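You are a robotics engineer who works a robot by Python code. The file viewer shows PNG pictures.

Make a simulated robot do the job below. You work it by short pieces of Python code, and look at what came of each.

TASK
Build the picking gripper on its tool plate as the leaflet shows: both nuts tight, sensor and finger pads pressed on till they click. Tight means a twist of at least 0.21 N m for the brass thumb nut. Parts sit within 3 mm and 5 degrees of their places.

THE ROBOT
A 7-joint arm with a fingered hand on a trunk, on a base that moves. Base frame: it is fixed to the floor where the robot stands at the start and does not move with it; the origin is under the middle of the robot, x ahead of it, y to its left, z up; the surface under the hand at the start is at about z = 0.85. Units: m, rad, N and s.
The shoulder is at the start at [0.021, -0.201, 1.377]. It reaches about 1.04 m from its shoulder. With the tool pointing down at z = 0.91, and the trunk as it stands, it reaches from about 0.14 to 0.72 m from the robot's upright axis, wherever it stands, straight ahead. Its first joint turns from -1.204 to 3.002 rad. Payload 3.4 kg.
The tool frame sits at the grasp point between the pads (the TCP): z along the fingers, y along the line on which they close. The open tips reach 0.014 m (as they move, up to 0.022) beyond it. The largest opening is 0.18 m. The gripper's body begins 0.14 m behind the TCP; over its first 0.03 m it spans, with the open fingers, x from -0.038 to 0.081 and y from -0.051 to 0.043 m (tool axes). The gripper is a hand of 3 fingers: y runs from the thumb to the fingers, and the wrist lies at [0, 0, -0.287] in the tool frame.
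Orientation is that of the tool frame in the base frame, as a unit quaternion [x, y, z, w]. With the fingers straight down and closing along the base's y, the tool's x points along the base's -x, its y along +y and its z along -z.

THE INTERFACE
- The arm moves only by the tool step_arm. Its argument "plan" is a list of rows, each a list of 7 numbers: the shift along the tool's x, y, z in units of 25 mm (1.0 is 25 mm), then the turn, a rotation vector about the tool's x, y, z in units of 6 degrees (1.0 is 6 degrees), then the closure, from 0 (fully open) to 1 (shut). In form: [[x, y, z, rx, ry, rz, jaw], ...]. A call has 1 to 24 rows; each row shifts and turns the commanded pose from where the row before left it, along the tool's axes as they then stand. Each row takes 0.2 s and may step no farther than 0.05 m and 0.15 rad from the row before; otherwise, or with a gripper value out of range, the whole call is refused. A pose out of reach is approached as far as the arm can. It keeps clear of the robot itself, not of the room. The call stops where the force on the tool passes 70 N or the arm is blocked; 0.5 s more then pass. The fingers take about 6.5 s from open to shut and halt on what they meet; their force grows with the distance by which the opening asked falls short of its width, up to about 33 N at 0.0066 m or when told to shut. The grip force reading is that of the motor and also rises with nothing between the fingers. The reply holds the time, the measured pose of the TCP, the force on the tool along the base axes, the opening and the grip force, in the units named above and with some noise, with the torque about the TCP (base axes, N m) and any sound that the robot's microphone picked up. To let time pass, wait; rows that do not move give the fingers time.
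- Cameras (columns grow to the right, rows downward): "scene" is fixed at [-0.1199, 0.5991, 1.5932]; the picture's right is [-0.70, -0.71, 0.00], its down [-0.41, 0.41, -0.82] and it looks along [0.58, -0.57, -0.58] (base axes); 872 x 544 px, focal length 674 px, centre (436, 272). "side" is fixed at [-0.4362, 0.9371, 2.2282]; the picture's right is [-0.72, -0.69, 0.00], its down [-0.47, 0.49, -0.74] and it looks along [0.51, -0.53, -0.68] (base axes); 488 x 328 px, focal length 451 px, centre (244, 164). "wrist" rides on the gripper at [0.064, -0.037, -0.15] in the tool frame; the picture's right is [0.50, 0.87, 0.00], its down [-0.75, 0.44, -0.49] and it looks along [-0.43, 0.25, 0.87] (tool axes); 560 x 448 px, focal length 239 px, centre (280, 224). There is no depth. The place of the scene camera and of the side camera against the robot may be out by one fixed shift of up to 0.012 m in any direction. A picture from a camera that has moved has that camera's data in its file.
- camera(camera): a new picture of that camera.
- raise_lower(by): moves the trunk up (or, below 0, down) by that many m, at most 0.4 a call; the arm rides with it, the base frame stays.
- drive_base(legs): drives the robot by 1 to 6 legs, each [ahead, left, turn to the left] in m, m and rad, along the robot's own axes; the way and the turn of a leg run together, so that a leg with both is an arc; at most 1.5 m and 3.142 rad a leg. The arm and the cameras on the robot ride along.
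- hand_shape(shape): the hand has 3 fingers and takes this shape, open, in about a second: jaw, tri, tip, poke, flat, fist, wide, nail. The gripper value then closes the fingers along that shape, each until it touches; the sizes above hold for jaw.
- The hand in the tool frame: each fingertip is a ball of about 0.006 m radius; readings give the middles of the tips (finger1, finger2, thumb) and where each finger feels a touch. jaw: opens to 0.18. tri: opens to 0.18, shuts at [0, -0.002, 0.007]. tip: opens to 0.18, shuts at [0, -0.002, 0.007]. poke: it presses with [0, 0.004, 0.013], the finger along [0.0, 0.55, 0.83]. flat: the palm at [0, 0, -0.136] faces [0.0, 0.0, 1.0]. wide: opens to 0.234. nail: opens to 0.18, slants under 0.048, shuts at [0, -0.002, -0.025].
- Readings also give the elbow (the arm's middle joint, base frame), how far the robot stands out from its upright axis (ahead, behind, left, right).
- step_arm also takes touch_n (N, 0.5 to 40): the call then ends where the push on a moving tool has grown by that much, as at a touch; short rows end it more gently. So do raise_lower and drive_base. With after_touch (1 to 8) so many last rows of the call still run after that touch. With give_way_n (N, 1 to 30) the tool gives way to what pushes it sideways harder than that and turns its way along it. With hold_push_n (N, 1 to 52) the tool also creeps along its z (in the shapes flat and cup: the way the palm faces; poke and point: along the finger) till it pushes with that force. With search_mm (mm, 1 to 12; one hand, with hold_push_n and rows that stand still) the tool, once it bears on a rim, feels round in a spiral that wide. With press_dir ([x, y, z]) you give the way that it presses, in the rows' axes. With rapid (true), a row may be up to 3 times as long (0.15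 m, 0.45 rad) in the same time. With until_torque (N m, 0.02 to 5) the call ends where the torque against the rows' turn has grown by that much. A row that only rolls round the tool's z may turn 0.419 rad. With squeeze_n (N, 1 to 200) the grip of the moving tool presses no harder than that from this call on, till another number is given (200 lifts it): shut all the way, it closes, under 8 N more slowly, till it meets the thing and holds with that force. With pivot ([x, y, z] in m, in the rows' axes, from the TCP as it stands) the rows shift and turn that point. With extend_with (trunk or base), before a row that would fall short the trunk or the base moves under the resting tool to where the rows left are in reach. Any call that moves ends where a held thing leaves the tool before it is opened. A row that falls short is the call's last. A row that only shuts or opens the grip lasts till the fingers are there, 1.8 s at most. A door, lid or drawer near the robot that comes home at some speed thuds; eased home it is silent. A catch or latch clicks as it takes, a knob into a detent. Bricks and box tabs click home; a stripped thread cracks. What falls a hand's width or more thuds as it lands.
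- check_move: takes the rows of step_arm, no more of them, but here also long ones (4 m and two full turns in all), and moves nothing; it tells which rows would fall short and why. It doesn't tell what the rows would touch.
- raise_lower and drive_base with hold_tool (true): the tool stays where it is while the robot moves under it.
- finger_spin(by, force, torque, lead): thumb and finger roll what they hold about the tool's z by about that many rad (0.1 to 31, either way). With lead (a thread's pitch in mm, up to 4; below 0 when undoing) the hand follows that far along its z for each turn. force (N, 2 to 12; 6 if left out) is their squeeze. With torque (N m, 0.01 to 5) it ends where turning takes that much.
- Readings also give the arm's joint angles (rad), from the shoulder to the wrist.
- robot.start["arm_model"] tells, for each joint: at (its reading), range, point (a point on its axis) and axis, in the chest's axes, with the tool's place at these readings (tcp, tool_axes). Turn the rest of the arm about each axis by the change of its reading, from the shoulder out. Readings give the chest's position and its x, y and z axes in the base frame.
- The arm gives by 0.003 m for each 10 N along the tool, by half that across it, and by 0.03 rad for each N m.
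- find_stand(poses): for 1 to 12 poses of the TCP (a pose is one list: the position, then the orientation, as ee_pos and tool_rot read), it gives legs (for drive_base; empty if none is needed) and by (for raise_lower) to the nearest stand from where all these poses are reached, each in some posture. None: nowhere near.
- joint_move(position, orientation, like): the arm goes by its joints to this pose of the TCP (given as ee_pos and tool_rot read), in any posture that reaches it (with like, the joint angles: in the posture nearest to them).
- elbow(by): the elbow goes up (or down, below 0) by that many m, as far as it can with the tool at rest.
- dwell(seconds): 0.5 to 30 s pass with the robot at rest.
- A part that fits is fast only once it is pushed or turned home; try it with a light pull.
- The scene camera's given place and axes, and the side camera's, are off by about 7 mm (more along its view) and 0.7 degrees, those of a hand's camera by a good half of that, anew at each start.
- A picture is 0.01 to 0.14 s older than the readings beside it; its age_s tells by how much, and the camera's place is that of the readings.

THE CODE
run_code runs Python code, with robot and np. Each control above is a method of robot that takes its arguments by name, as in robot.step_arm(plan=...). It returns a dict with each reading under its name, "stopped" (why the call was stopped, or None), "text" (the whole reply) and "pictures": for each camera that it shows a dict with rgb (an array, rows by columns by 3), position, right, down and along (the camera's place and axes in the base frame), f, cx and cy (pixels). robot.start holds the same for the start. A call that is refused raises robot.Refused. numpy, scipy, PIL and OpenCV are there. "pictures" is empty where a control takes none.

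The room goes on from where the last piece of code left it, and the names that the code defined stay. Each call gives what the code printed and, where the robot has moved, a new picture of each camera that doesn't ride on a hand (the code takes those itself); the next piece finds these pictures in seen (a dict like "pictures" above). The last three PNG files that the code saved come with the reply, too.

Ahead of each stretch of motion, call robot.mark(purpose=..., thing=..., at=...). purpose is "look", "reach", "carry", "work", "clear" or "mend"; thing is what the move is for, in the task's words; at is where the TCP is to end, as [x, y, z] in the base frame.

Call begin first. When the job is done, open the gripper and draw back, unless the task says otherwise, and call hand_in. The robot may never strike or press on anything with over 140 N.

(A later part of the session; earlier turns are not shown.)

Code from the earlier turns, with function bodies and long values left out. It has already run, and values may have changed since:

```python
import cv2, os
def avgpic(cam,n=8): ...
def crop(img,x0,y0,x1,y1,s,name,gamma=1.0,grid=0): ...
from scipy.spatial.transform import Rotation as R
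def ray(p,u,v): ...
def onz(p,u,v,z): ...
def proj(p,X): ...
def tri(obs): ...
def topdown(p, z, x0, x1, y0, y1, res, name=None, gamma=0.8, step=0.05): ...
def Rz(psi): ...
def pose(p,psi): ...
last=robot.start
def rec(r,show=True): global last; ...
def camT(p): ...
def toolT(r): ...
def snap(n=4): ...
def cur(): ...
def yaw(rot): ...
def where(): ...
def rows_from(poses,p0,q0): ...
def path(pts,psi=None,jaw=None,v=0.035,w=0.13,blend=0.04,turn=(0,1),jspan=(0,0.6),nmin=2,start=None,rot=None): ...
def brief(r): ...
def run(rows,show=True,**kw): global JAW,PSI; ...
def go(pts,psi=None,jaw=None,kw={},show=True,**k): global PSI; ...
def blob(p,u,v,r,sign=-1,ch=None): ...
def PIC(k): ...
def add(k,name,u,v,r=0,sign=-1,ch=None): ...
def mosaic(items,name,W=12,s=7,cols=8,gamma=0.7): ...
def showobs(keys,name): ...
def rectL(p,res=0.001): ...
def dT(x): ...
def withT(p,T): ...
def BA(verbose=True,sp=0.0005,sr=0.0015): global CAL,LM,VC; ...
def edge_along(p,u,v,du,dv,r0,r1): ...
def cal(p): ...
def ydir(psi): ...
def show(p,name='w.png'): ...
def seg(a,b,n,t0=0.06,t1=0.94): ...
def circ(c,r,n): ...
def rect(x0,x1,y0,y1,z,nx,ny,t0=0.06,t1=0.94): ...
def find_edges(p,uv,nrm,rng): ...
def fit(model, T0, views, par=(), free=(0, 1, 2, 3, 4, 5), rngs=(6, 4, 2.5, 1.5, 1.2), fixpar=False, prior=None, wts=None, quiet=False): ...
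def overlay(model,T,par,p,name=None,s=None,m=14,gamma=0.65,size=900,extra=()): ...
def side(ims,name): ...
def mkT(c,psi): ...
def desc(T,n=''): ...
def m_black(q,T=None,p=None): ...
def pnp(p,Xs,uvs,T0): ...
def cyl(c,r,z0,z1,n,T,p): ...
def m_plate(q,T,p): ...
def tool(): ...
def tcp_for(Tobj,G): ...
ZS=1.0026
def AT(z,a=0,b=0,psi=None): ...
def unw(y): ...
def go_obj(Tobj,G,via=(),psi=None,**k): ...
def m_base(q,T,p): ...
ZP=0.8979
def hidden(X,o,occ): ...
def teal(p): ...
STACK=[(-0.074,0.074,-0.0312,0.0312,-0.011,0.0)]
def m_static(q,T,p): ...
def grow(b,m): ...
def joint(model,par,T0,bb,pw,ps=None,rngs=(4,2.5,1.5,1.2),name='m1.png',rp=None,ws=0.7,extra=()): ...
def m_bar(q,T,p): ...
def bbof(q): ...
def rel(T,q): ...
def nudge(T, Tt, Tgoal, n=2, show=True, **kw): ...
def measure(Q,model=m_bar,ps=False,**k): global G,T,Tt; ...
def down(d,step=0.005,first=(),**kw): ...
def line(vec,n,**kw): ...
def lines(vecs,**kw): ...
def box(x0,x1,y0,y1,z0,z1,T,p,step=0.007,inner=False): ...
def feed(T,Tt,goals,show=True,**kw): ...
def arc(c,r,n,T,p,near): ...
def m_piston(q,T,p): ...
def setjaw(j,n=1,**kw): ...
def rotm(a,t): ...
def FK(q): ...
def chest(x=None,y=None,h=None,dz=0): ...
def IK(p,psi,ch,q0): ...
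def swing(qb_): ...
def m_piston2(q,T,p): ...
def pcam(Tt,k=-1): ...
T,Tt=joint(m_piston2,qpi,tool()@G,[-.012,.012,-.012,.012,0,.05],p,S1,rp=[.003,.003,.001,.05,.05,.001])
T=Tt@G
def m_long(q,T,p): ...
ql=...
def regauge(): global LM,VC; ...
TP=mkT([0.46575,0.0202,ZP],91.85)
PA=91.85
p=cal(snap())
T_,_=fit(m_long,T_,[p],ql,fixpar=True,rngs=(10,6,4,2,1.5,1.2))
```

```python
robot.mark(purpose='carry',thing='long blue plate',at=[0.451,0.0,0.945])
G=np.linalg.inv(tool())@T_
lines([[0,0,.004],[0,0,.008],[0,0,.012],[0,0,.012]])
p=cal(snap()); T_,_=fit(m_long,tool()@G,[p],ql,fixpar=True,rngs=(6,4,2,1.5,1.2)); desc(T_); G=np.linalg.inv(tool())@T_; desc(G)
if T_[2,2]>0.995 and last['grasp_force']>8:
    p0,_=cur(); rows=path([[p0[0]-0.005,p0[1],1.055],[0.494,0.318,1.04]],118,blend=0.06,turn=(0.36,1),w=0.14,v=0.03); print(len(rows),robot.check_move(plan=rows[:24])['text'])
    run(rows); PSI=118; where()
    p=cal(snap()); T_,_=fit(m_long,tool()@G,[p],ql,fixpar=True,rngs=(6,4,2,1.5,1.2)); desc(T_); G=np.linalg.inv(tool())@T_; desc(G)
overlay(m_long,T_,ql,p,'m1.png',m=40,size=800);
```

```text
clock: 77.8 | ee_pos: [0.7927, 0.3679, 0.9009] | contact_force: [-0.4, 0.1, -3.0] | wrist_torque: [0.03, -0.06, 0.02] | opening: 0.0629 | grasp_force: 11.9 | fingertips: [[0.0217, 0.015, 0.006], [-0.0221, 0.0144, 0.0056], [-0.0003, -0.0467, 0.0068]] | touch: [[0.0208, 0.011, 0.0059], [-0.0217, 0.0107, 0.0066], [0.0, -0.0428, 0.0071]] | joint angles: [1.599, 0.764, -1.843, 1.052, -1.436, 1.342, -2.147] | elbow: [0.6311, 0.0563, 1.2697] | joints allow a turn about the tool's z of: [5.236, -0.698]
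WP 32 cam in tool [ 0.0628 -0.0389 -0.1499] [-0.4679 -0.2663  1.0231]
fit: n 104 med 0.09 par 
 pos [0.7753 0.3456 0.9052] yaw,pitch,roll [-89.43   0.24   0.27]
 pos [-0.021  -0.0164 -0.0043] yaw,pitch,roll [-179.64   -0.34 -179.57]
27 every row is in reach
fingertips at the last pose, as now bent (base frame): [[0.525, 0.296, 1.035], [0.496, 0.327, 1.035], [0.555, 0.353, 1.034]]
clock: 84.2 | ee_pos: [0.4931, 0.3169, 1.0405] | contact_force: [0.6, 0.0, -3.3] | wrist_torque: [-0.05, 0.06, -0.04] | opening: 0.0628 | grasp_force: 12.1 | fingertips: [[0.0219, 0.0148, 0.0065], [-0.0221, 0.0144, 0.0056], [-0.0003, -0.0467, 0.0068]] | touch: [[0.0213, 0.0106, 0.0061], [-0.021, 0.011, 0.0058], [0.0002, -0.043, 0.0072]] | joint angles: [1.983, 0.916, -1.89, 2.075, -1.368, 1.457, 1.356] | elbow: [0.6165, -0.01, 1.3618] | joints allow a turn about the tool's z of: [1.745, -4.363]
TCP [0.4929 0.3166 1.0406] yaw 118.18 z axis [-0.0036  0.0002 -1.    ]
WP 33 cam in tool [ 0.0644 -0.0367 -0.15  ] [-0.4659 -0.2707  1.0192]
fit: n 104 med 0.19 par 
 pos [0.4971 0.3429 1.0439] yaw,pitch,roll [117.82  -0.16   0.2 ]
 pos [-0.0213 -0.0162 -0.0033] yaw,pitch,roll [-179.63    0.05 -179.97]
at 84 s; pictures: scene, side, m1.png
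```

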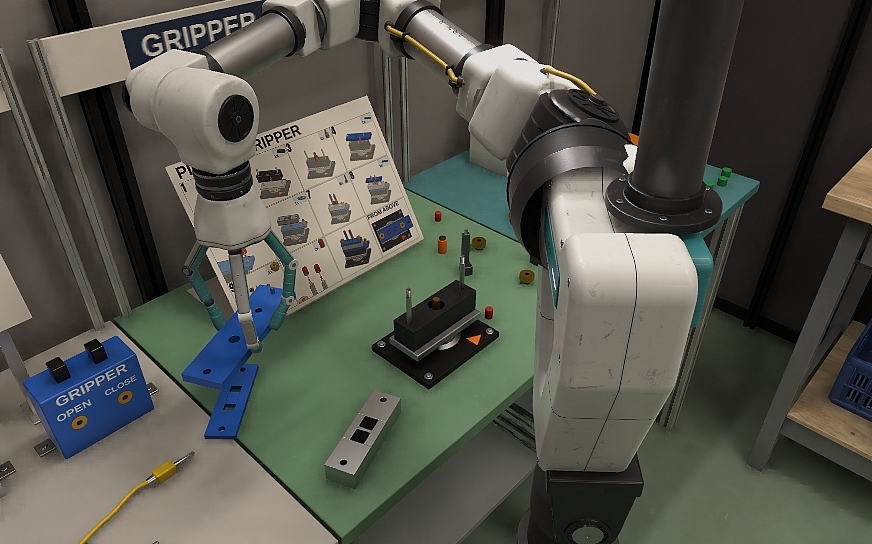

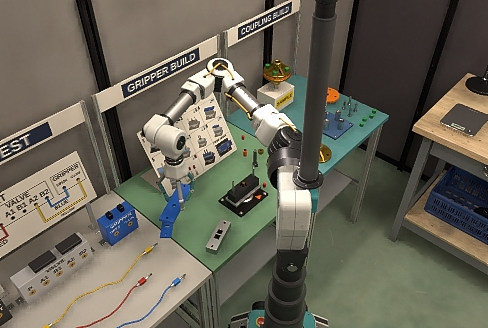

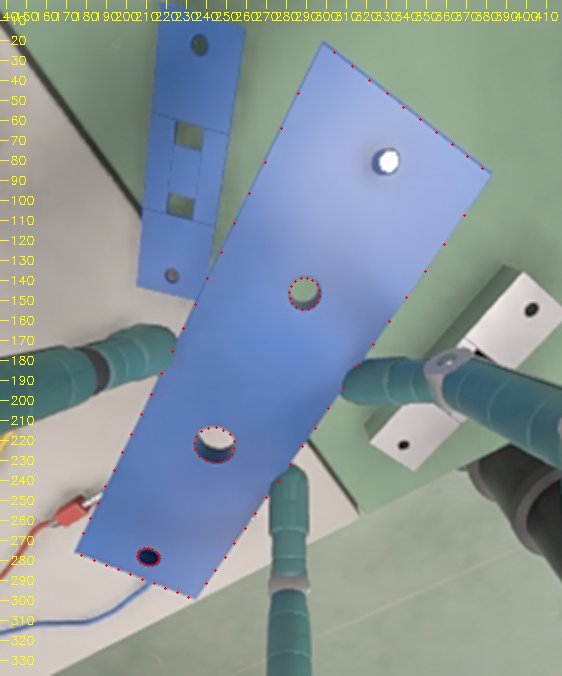

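```python
for a in [('cA',237,22.5,5,-1,[0,0,1]),('cB',223,137.5,3.6,-1,[-.5,0,1]),('gA',403,155,3.6),('gB',339,222.5,2.8)]: add(33,*a)
r=rec(robot.drive_base(legs=[[-0.082,-0.086,-0.456]]),False); brief(r); PSI=92; where(); print(r['robot x, y, heading'])
def m_static(q,T,p):
    M=box(-0.0846,0.0846,-0.0647,0.0647,-0.0404,-0.0297,T,p)
    for b in STACK[-2:]: M+=box(*b,T,p)
    for a in (-1,1):
        for b in (-1,1): M+=circ([a*0.0727,b*0.0531,-0.0287],0.0073,10)
    return M
QL=(-0.1114,0.0725,0.0535,0.0116,[(-0.0599,0.0045),(0.0599,0.0045),(0,0.007)])
measure(QL,extra=[LM['sR'],LM['sL']])
```

```text
clock: 86.5 | ee_pos: [0.4893, 0.0117, 1.0408] | contact_force: [0.3, -0.2, -3.1] | wrist_torque: [-0.03, 0.03, -0.02] | opening: 0.0628 | grasp_force: 11.7 | fingertips: [[0.0219, 0.0148, 0.0065], [-0.0221, 0.0144, 0.0056], [-0.0003, -0.0467, 0.0068]] | touch: [[0.0219, 0.0111, 0.006], [-0.0224, 0.0114, 0.0062], [-0.0001, -0.043, 0.0072]] | joint angles: [1.983, 0.916, -1.89, 2.077, -1.372, 1.457, 1.358] | elbow: [0.4572, -0.3383, 1.3646]
TCP [0.4893 0.0122 1.0407] yaw 92.47 z axis [ 0.0005 -0.0003 -1.    ]
[0.0614, 0.0522, 0.291]
WP 34 cam in tool [ 0.0634 -0.0374 -0.1498] [-0.4678 -0.2674  1.023 ]
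edges [27, 98] tool corr [ 0.0005  0.0012 -0.0001  0.0003  0.0001  0.0001]
holes (bottom) rel. to stud tips mm: [array([ 12.2, -38.5,  30.4]), array([ 12.2, -37.7,  29.9])] ypr [ 0.38  0.27 -0.19]
at 87 s; pictures: scene, side, m1.png
```

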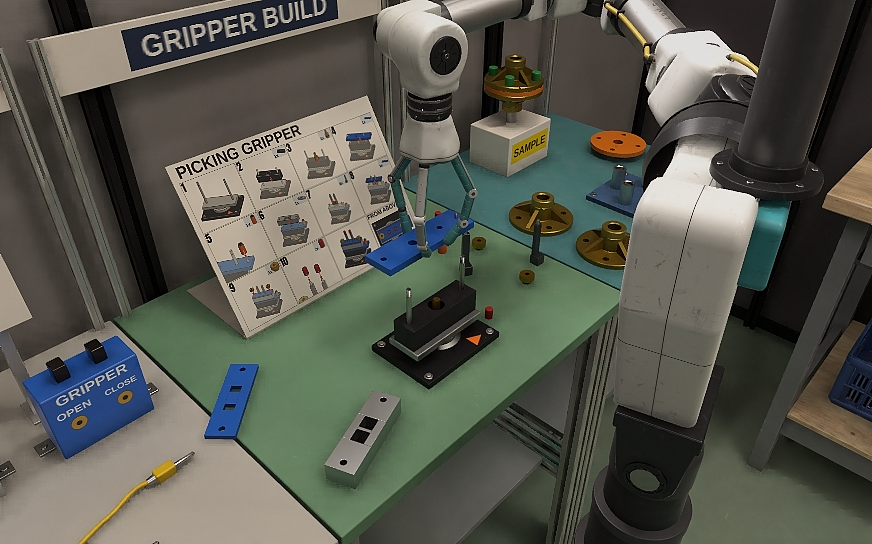

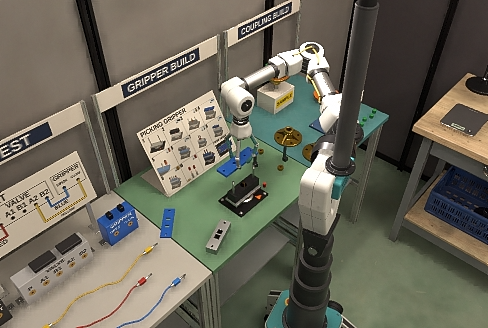

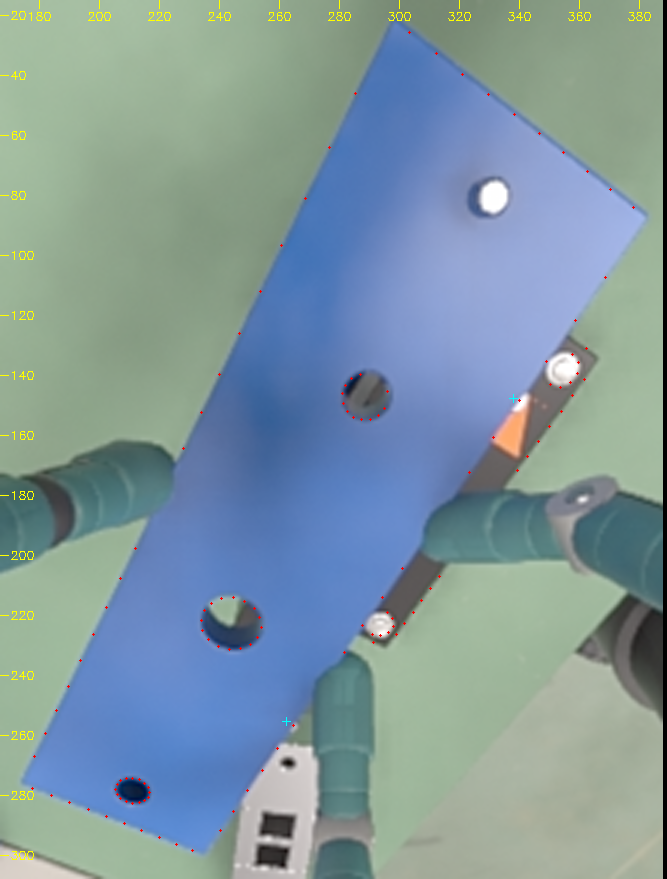

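```python
H=QL[3]
t,q=tcp_for(AT(ZS+H+0.0045),G); r=go([t+[0.003,0.001,0.012],t],unw(yaw(q)),rot=q,v=0.014,blend=0.02,start=(Tt[:3,3],R.from_matrix(Tt[:3,:3])))
measure(QL,extra=[LM['sR'],LM['sL']])
def holeview(Q,name='m2.png'):
    p=pcam(Tt); ims=[]
    for s in (-0.0599,0,0.0599):
        u,v=proj(p,(T@[s,0,0,1])[:3]).astype(int); x0,y0=u-18,v-18; a=crop(p['rgb'],x0,y0,x0+36,y0+36,12,None,0.9,5)
        if s:
            for M,Tm,col in ((np.array(circ([s,0,-Q[3]],0.0045,16)),T,(0,255,255)),(np.array(circ([s,0,ZS-ZP],0.0034,16)),TP,(255,0,0))):
                for uu,vv in proj(p,M[:,:3]@Tm[:3,:3].T+Tm[:3,3]): cv2.circle(a,(int((uu-x0)*12),int((vv-y0)*12)),1,col,-1)
        ims.append(a)
    side(ims,name)
holeview(QL)
```

```text
clock: 88.2 | ee_pos: [0.4516, 0.0019, 1.0141] | contact_force: [0.5, 0.0, -3.4] | wrist_torque: [-0.03, 0.02, 0.02] | opening: 0.0628 | grasp_force: 12.2 | fingertips: [[0.0219, 0.0148, 0.0065], [-0.0221, 0.0144, 0.0056], [-0.0003, -0.0467, 0.0068]] | touch: [[0.0213, 0.0103, 0.0057], [-0.0219, 0.0111, 0.006], [-0.0005, -0.043, 0.0074]] | joint angles: [1.95, 0.953, -1.904, 2.203, -1.429, 1.422, 1.459] | elbow: [0.4506, -0.3478, 1.351] | joints allow a turn about the tool's z of: [1.571, -4.363]
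TCP [0.4514 0.0006 1.014 ] yaw 92.04 z axis [-0.0027  0.0012 -1.    ]
WP 35 cam in tool [ 0.0657 -0.0369 -0.1497] [-0.4682 -0.2709  1.024 ]
edges [29, 102] tool corr [ 0.0004  0.0007 -0.      0.0002  0.0019 -0.0003]
holes (bottom) rel. to stud tips mm: [array([ 1.9, -0.4,  3.3]), array([ 1.9, -0.5,  3.2])] ypr [-0.04  0.07  0.61]
at 88 s; pictures: scene, side, m1.png, m2.png
```

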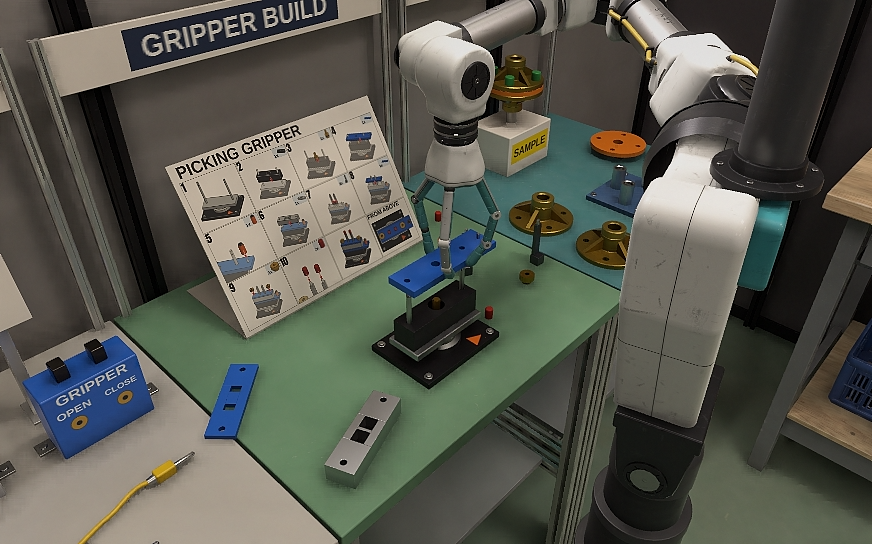

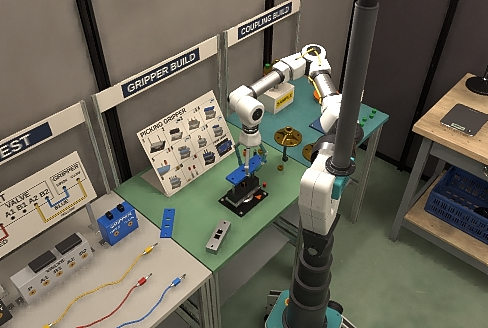

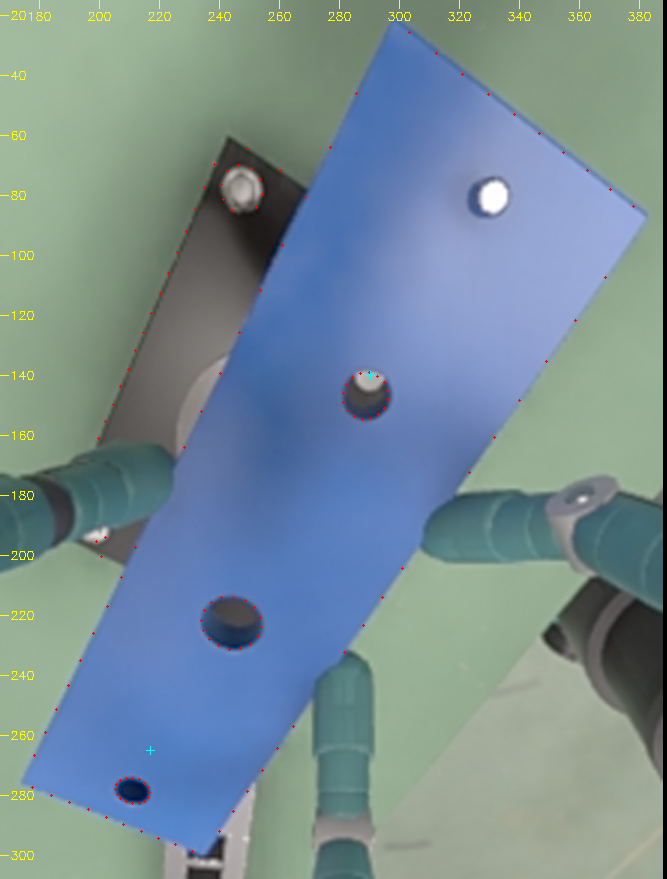

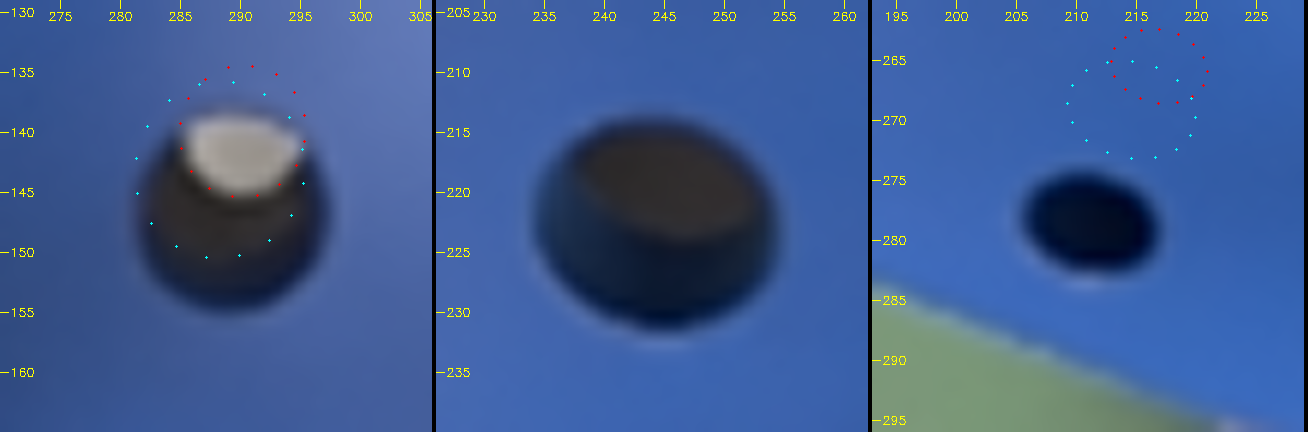

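```python
def ATr(z,a=0,b=0,roll=0): return AT(z,a,b)@dT([0,0,0,np.radians(roll),0,0])
feed(T,Tt,[ATr(ZS+H+d,0,0.0001,0.3) for d in (0.0028,0.002,0.0005,-0.0015,-0.004,-0.007,-0.0095)],touch_n=4); measure(QL,name=None); holeview(QL)
```

```text
clock: 90.1 | ee_pos: [0.4498, -0.0023, 1.0022] | contact_force: [-0.5, 2.0, -2.7] | wrist_torque: [-0.03, 0.05, 0.01] | opening: 0.0622 | grasp_force: 12.3 | fingertips: [[0.0214, 0.0151, 0.006], [-0.0216, 0.0139, 0.0064], [-0.0003, -0.0467, 0.0068]] | touch: [[0.0216, 0.0117, 0.006], [-0.0219, 0.0111, 0.0064], [-0.0005, -0.0433, 0.0064]] | joint angles: [1.927, 0.969, -1.915, 2.213, -1.463, 1.403, 1.457] | elbow: [0.4521, -0.3497, 1.3419] | joints allow a turn about the tool's z of: [1.571, -4.363]
WP 36 cam in tool [ 0.0655 -0.0371 -0.1501] [-0.4657 -0.2676  1.021 ]
edges [33, 102] tool corr [-0.0005 -0.0003  0.      0.0002 -0.0001  0.001 ]
holes (bottom) rel. to stud tips mm: [array([-1.5,  0.5, -8.6]), array([-1.5,  0. , -8. ])] ypr [-0.23 -0.29  0.41]
at 90 s; pictures: scene, side, m2.png
```

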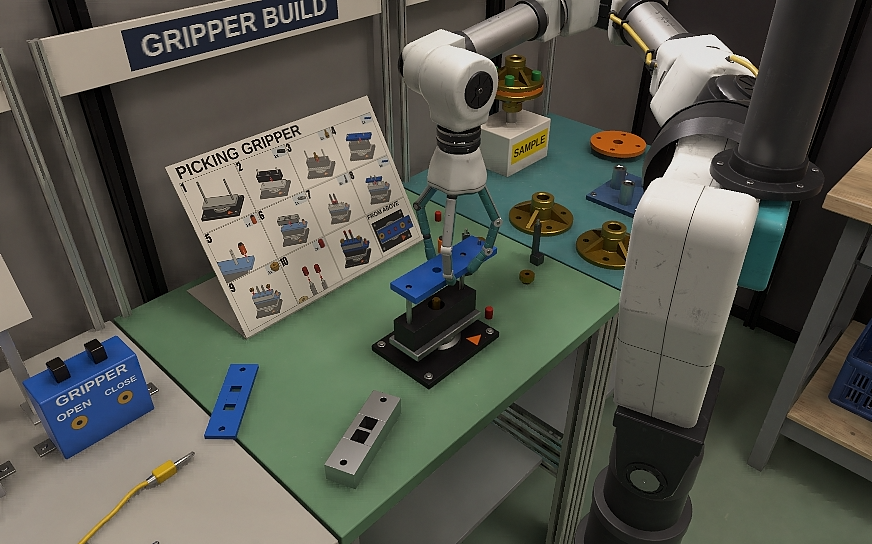

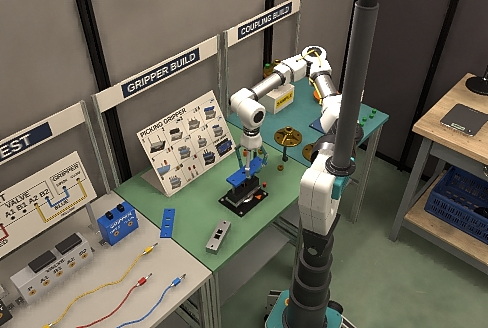

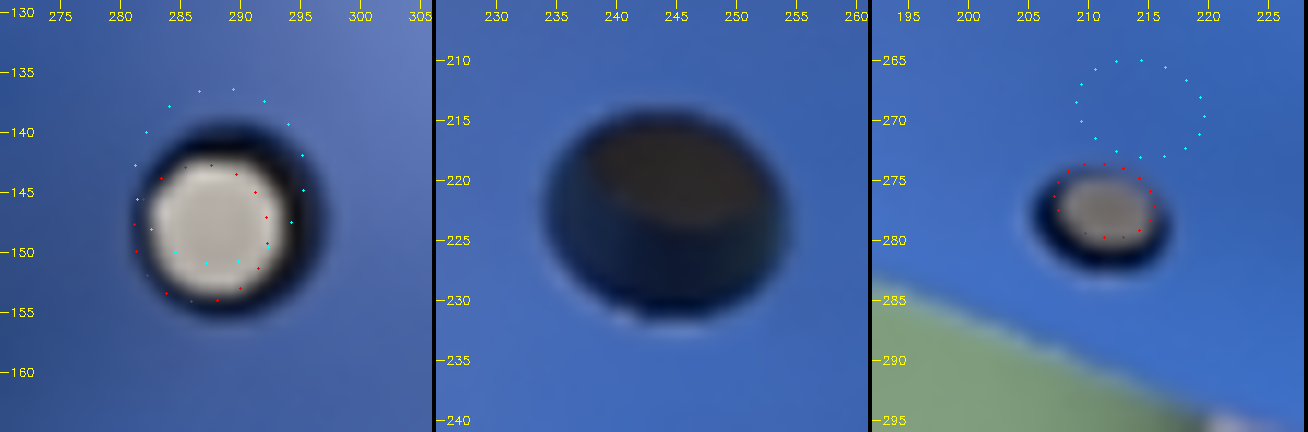

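```python
Tc=AT(T[2,3],-0.0012,-0.00017,PA-0.22)@dT([0,0,0,0,np.radians(-0.15),0])
feed(Tc,Tt,[AT(ZS+H+d) for d in (-0.009,-0.010,-0.011,-0.012,-0.013,-0.014,-0.015,-0.0165,-0.018)],touch_n=4); measure(QL,name=None); holeview(QL)
```

```text
clock: 92.3 | ee_pos: [0.4498, -0.0017, 0.9915] | contact_force: [0.0, -0.9, -3.8] | wrist_torque: [0.0, 0.05, -0.01] | opening: 0.0622 | grasp_force: 12.4 | fingertips: [[0.0214, 0.0151, 0.006], [-0.0216, 0.0139, 0.0064], [-0.0003, -0.0467, 0.0068]] | touch: [[0.0206, 0.0107, 0.0058], [-0.0219, 0.0117, 0.0058], [-0.0001, -0.0422, 0.0067]] | joint angles: [1.908, 0.958, -1.922, 2.213, -1.485, 1.391, 1.463] | elbow: [0.4568, -0.3511, 1.3388] | joints allow a turn about the tool's z of: [1.571, -4.363]
WP 37 cam in tool [ 0.0638 -0.0366 -0.1502] [-0.468  -0.2666  1.0222]
edges [33, 98] tool corr [ 0.0004 -0.0005  0.0002  0.0013 -0.      0.0008]
holes (bottom) rel. to stud tips mm: [array([ -0.1,   0.9, -19.5]), array([ -0.1,   1. , -18.7])] ypr [ 0.06 -0.36  0.14]
at 92 s; pictures: scene, side, m2.png
```

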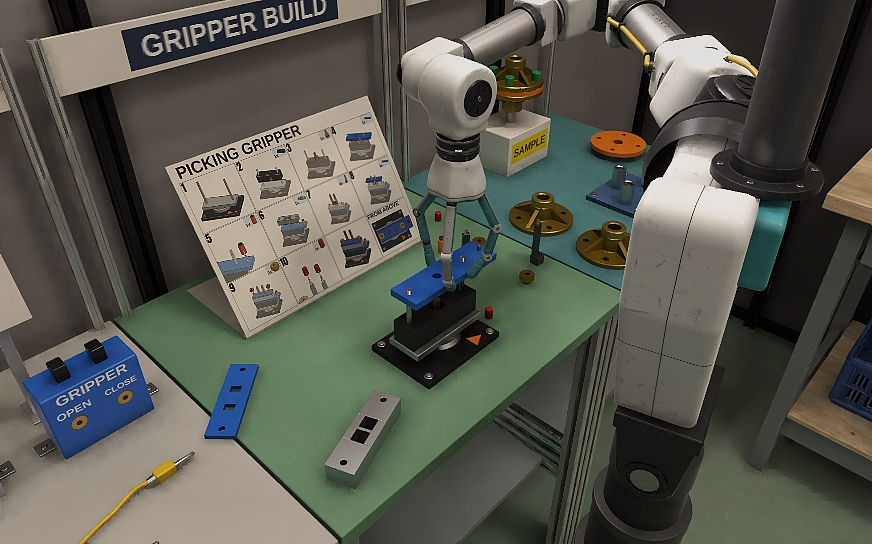

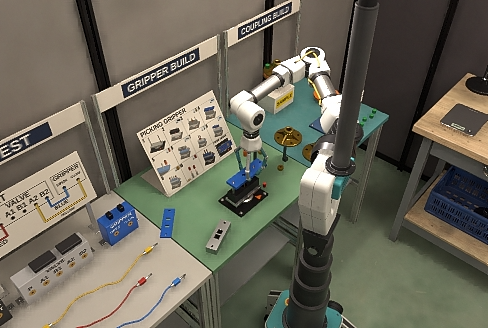

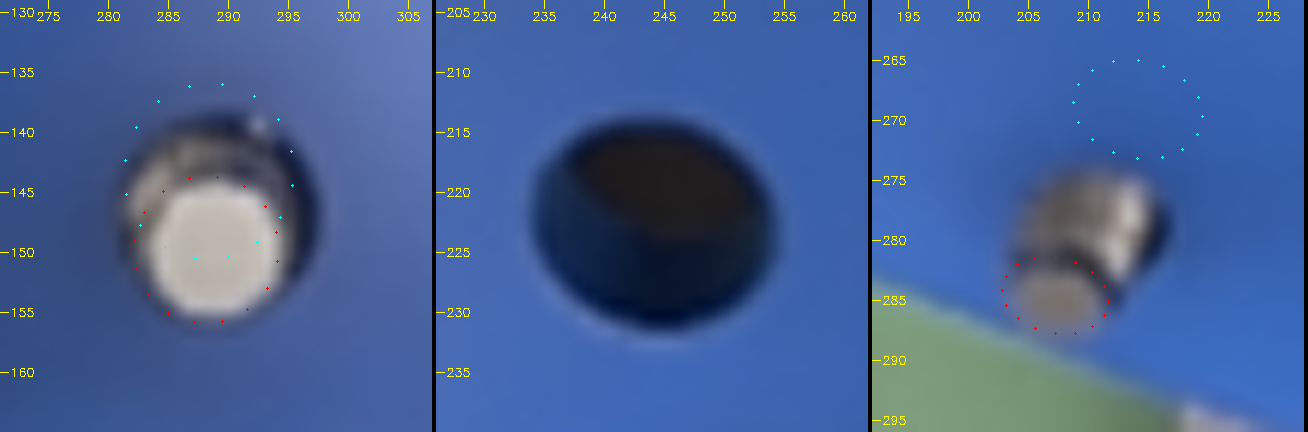

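```python
z=T[2,3]; zs=list(np.linspace(z,0.963,8)[1:])+[0.960,0.957,0.954,0.9515,0.9495,0.948,0.947]
feed(T,Tt,[AT(a,0,0.0004) for a in zs],touch_n=6,give_way_n=2); measure(QL); desc(T); holeview(QL)
```

```text
clock: 95.7 | ee_pos: [0.4519, -0.0003, 0.948] | contact_force: [-0.2, 0.6, -0.6] | wrist_torque: [0.01, -0.04, -0.05] | opening: 0.0598 | grasp_force: 11.8 | fingertips: [[0.015, 0.0169, 0.0053], [-0.0163, 0.0161, 0.0038], [-0.0003, -0.0447, 0.0072]] | touch: [[0.0149, 0.0129, 0.0048], [-0.0156, 0.0123, 0.0039], [-0.0004, -0.0427, 0.0065]] | joint angles: [1.82, 0.939, -1.955, 2.203, -1.59, 1.335, 1.487] | elbow: [0.4638, -0.3425, 1.3221] | joints allow a turn about the tool's z of: [1.396, -4.363] | stopped in row 14: the force on the tool changed by as much as was asked; the commanded pose now lies on the row's line, as far along as the tool got
WP 38 cam in tool [ 0.0657 -0.0371 -0.1493] [-0.468  -0.2698  1.0233]
edges [68, 97] tool corr [-0.0002  0.0002 -0.0004  0.0001  0.001   0.0008]
holes (bottom) rel. to stud tips mm: [array([  0.1,   0.4, -62.5]), array([  0.1,   0.5, -62.1])] ypr [ 0.04 -0.21  1.13]
 pos [0.4655 0.0202 0.9519] yaw,pitch,roll [91.89 -0.21  1.13]
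at 96 s; pictures: scene, side, m1.png, m2.png
```

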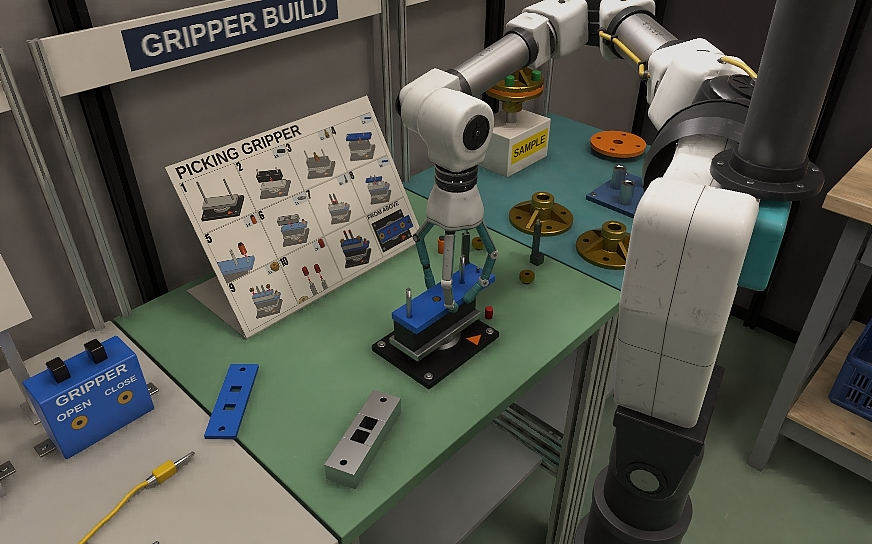

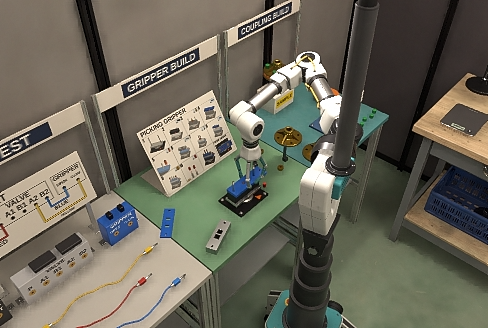

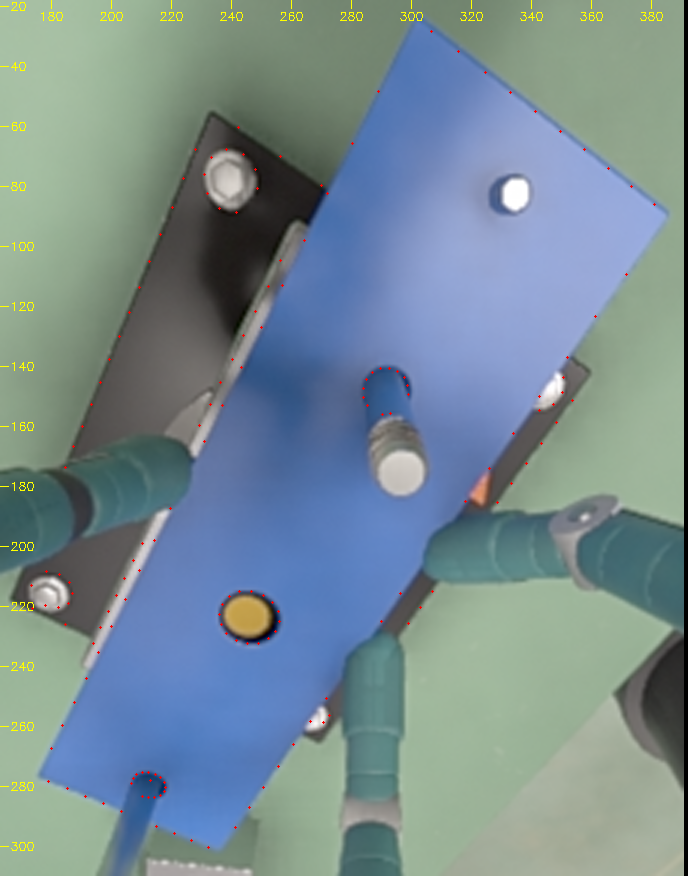

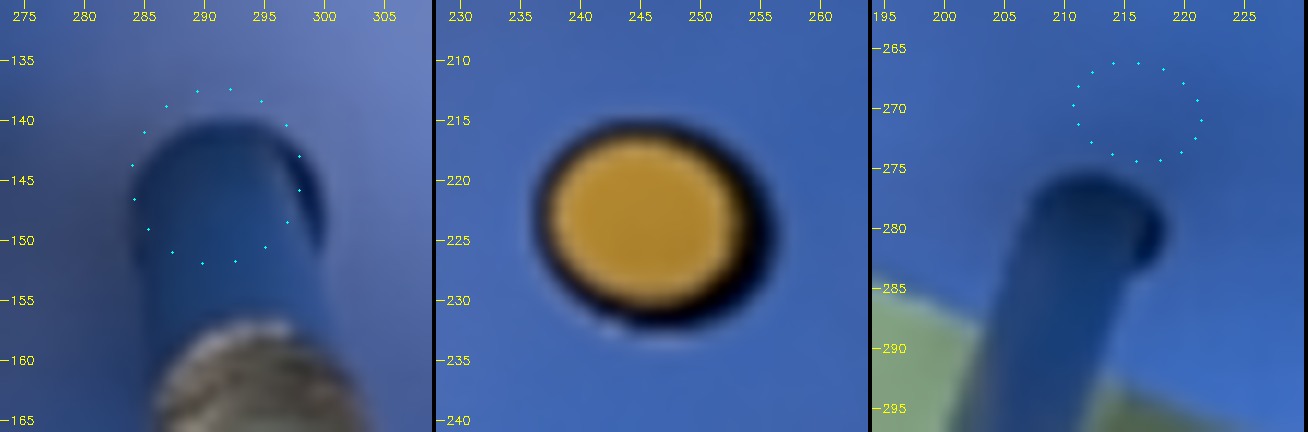

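```python
def m_cyl(q,T,p):
    r,H=q[:2]; M=cyl([0,0],r,0.002,H-0.002,7,T,p)+arc([0,0,0.0004],r,9,T,p,True)+arc([0,0,H-0.0004],r,9,T,p,False)
    return M
def m_sens(q,T,p):
    r,H,rl,Hl=q; return m_cyl(q,T,p)+circ([0,0,Hl],rl,14)
vs=[VC['S'],VC[2],VC[3],VC[4]]
TS,qs=fit(m_sens,mkT([*LM['sen'][:2],0.8575],0),vs,[0.0085,0.029,0.006,0.0315],free=(0,1),rngs=(2,1.5,1.2)); desc(TS)
side([overlay(m_sens,TS,qs,p,size=380,m=8) for p in vs],'m1.png')
robot.mark(purpose='clear',thing='long blue plate',at=[0.452,0.0,1.04])
setjaw(0.53)
go([[0.453,-0.002,1.04]],92,0.7,jspan=(0.4,1),v=0.03)
p=cal(snap()); T,Tt=joint(m_bar,QL,AT(0.951),bbof(QL),p,cal(avgpic('scene',5)),name='m2.png'); desc(T); rel(T,QL); TLP=T
```

```text
fit: n 184 med 0.18 par [0.0089 0.0282 0.0071 0.0315]
 pos [ 0.6512 -0.1798  0.8575] yaw,pitch,roll [0. 0. 0.]
clock: 97.4 | ee_pos: [0.4513, -0.0011, 0.946] | contact_force: [0.3, 0.8, -0.5] | mean force: [0.06, -0.03, -0.25] | wrist_torque: [-0.02, 0.0, 0.0] | opening: 0.085 | grasp_force: 0.0 | fingertips: [[0.0419, 0.0243, 0.0065], [-0.0411, 0.0244, 0.0067], [0.0003, -0.05, 0.0065]] | joint angles: [1.82, 0.941, -1.955, 2.204, -1.59, 1.335, 1.487] | elbow: [0.4638, -0.3425, 1.3221] | joints allow a turn about the tool's z of: [1.396, -4.363]
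clock: 99.1 | ee_pos: [0.4536, -0.002, 1.0386] | contact_force: [-0.5, 0.2, 0.0] | wrist_torque: [0.01, 0.02, 0.01] | opening: 0.0544 | grasp_force: 0.1 | fingertips: [[0.0287, 0.0178, 0.0067], [-0.0293, 0.0167, 0.007], [0.0002, -0.034, 0.0059]] | joint angles: [1.97, 0.969, -1.855, 2.197, -1.391, 1.475, 1.445] | elbow: [0.4469, -0.3514, 1.357] | joints allow a turn about the tool's z of: [1.571, -4.363]
TCP [ 0.4524 -0.0026  1.0398] yaw 91.84 z axis [ 0.0069  0.0027 -1.    ]
WP 39 cam in tool [ 0.0648 -0.0357 -0.1511] [-0.4662 -0.2704  1.0247]
edges [85, 96, 103] tool corr [ 0.0001 -0.0006  0.0006 -0.0001  0.0008 -0.0015]
 pos [0.4648 0.0203 0.9512] yaw,pitch,roll [91.92  0.2   0.09]
holes (bottom) rel. to stud tips mm: [array([  0.1,   0.9, -62.8]), array([  0.1,   1.1, -63.2])] ypr [0.07 0.2  0.09]
at 99 s; pictures: scene, side, m1.png, m2.png
```

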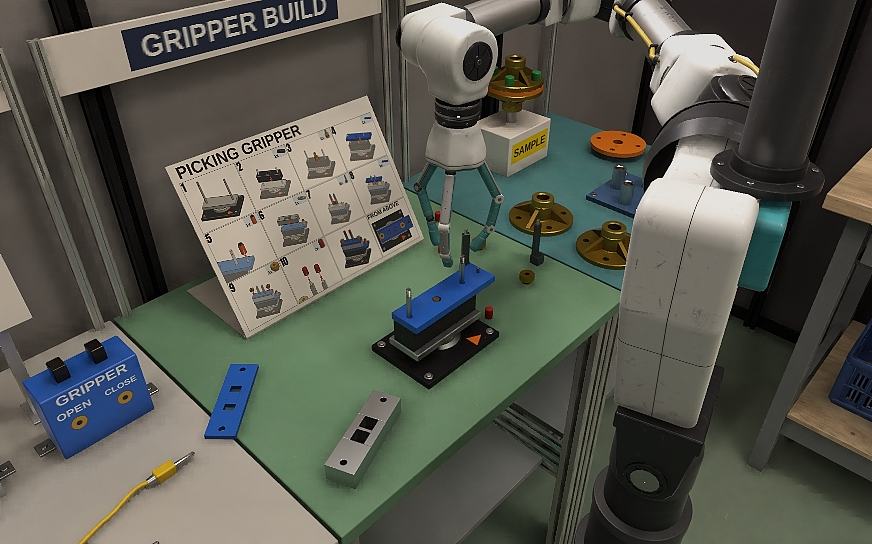

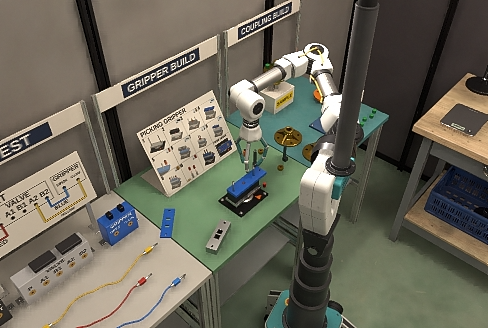

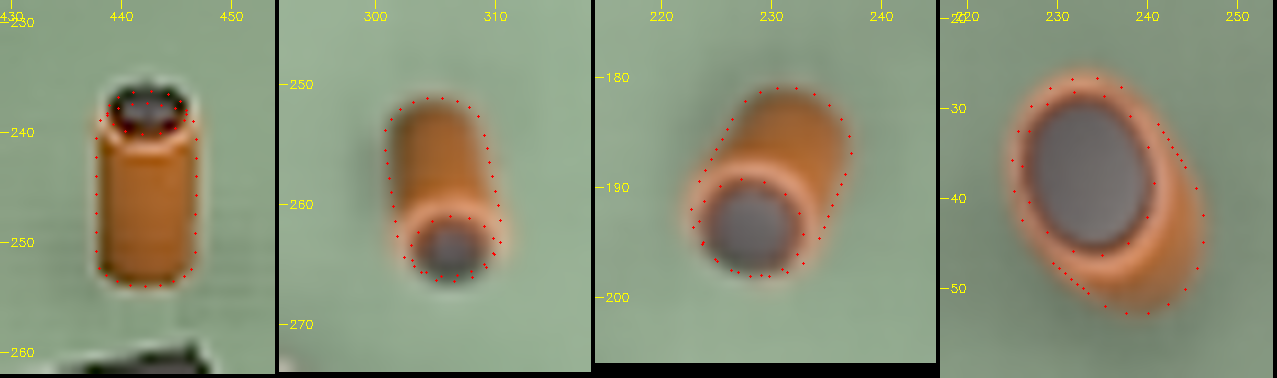

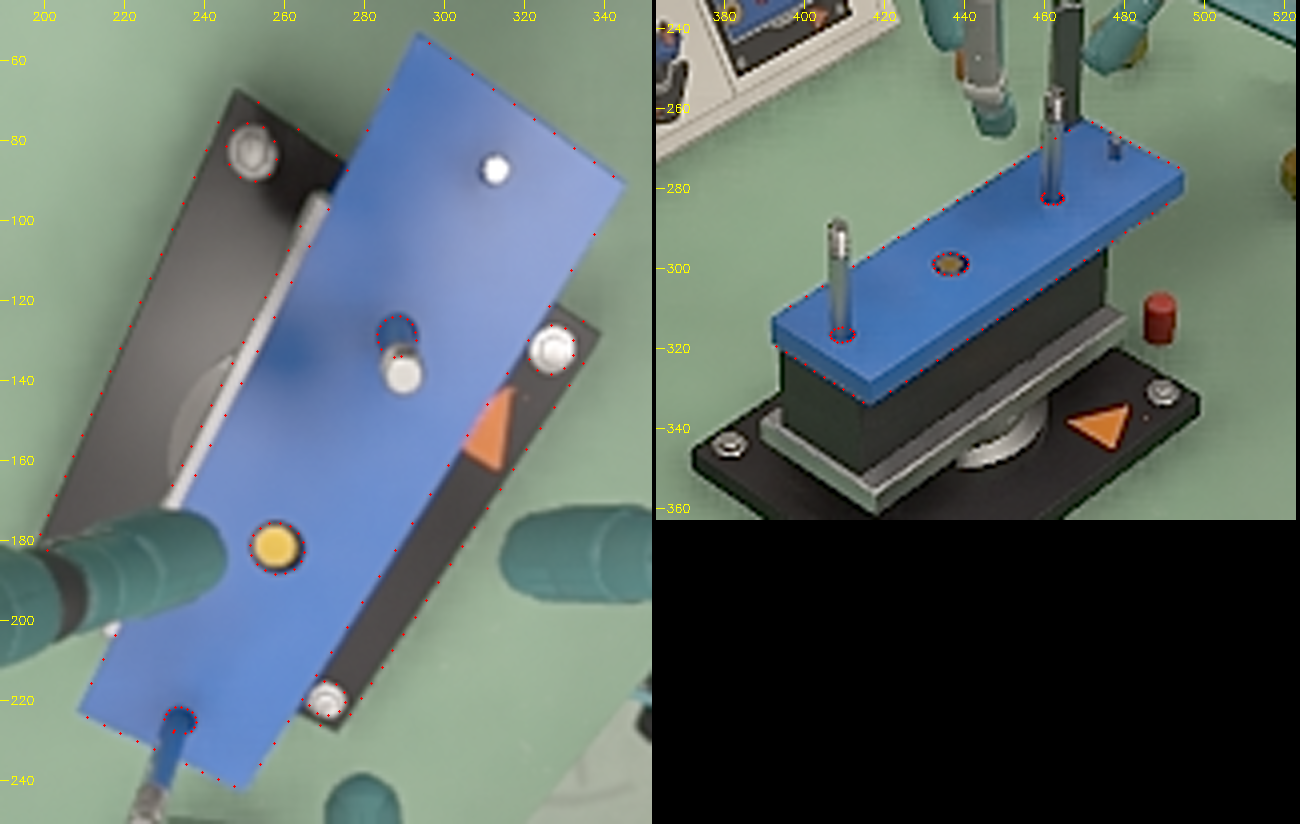

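```python
STACK.append((-0.1113,0.0726,-0.02675+0.001,0.02675+0.001,0.041,0.0532))
p39=pcam(Tt); u,v=blob(p39,312.6,87.3,3.6,1,[1,0,0]); PEG=onz(p39,u,v,0.9512+0.0075); print(PEG,(TLP@[-0.0985,0,0.0075,1])[:3], onz(p39,*blob(p39,289.8,138.5,4,1,[1,0,0]),ZS),LM['sR'])
robot.mark(purpose='reach',thing='sensor',at=[0.6512,-0.1798,0.874])
rows=path([[0.645,-0.175,1.03],[0.6512,-0.1798,0.915]],100,0.79,blend=0.07); print(robot.check_move(plan=rows)['text'])
run(rows); PSI=100; where(); p=cal(snap()); show(p)
T_,_=fit(m_sens,TS,[p],qs,free=(0,1),fixpar=True,rngs=(4,2.5,1.5)); desc(T_); overlay(m_sens,T_,qs,p,'m1.png',size=600);
```

```text
[ 0.4678 -0.0789  0.9587] [ 0.4681 -0.0782  0.959 ] [ 0.4674 -0.0399  1.0026] [ 0.4676 -0.0398  1.003 ]
every row is in reach
fingertips at the last pose, as now bent (base frame): [[0.641, -0.209, 0.907], [0.63, -0.152, 0.907], [0.685, -0.172, 0.907]]
clock: 102.4 | ee_pos: [0.6518, -0.1783, 0.9144] | contact_force: [-0.3, -0.8, -0.5] | wrist_torque: [0.0, -0.01, -0.02] | opening: 0.0377 | grasp_force: 0.1 | fingertips: [[0.0217, 0.013, 0.0066], [-0.0231, 0.0127, 0.0072], [0.0001, -0.0247, 0.0081]] | joint angles: [1.798, 1.196, -2.005, 1.616, -1.513, 1.326, 0.513] | elbow: [0.4047, -0.4154, 1.292] | joints allow a turn about the tool's z of: [2.443, -3.491]
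TCP [ 0.6529 -0.178   0.9143] yaw 100.08 z axis [-0.003  -0.0035 -1.    ]
WP 40 cam in tool [ 0.0638 -0.0383 -0.15  ] [-0.4662 -0.2678  1.0216]
fit: n 46 med 0.25 par 
 pos [ 0.6514 -0.1799  0.8575] yaw,pitch,roll [0. 0. 0.]
at 102 s; pictures: scene, side, w.png, m1.png
```

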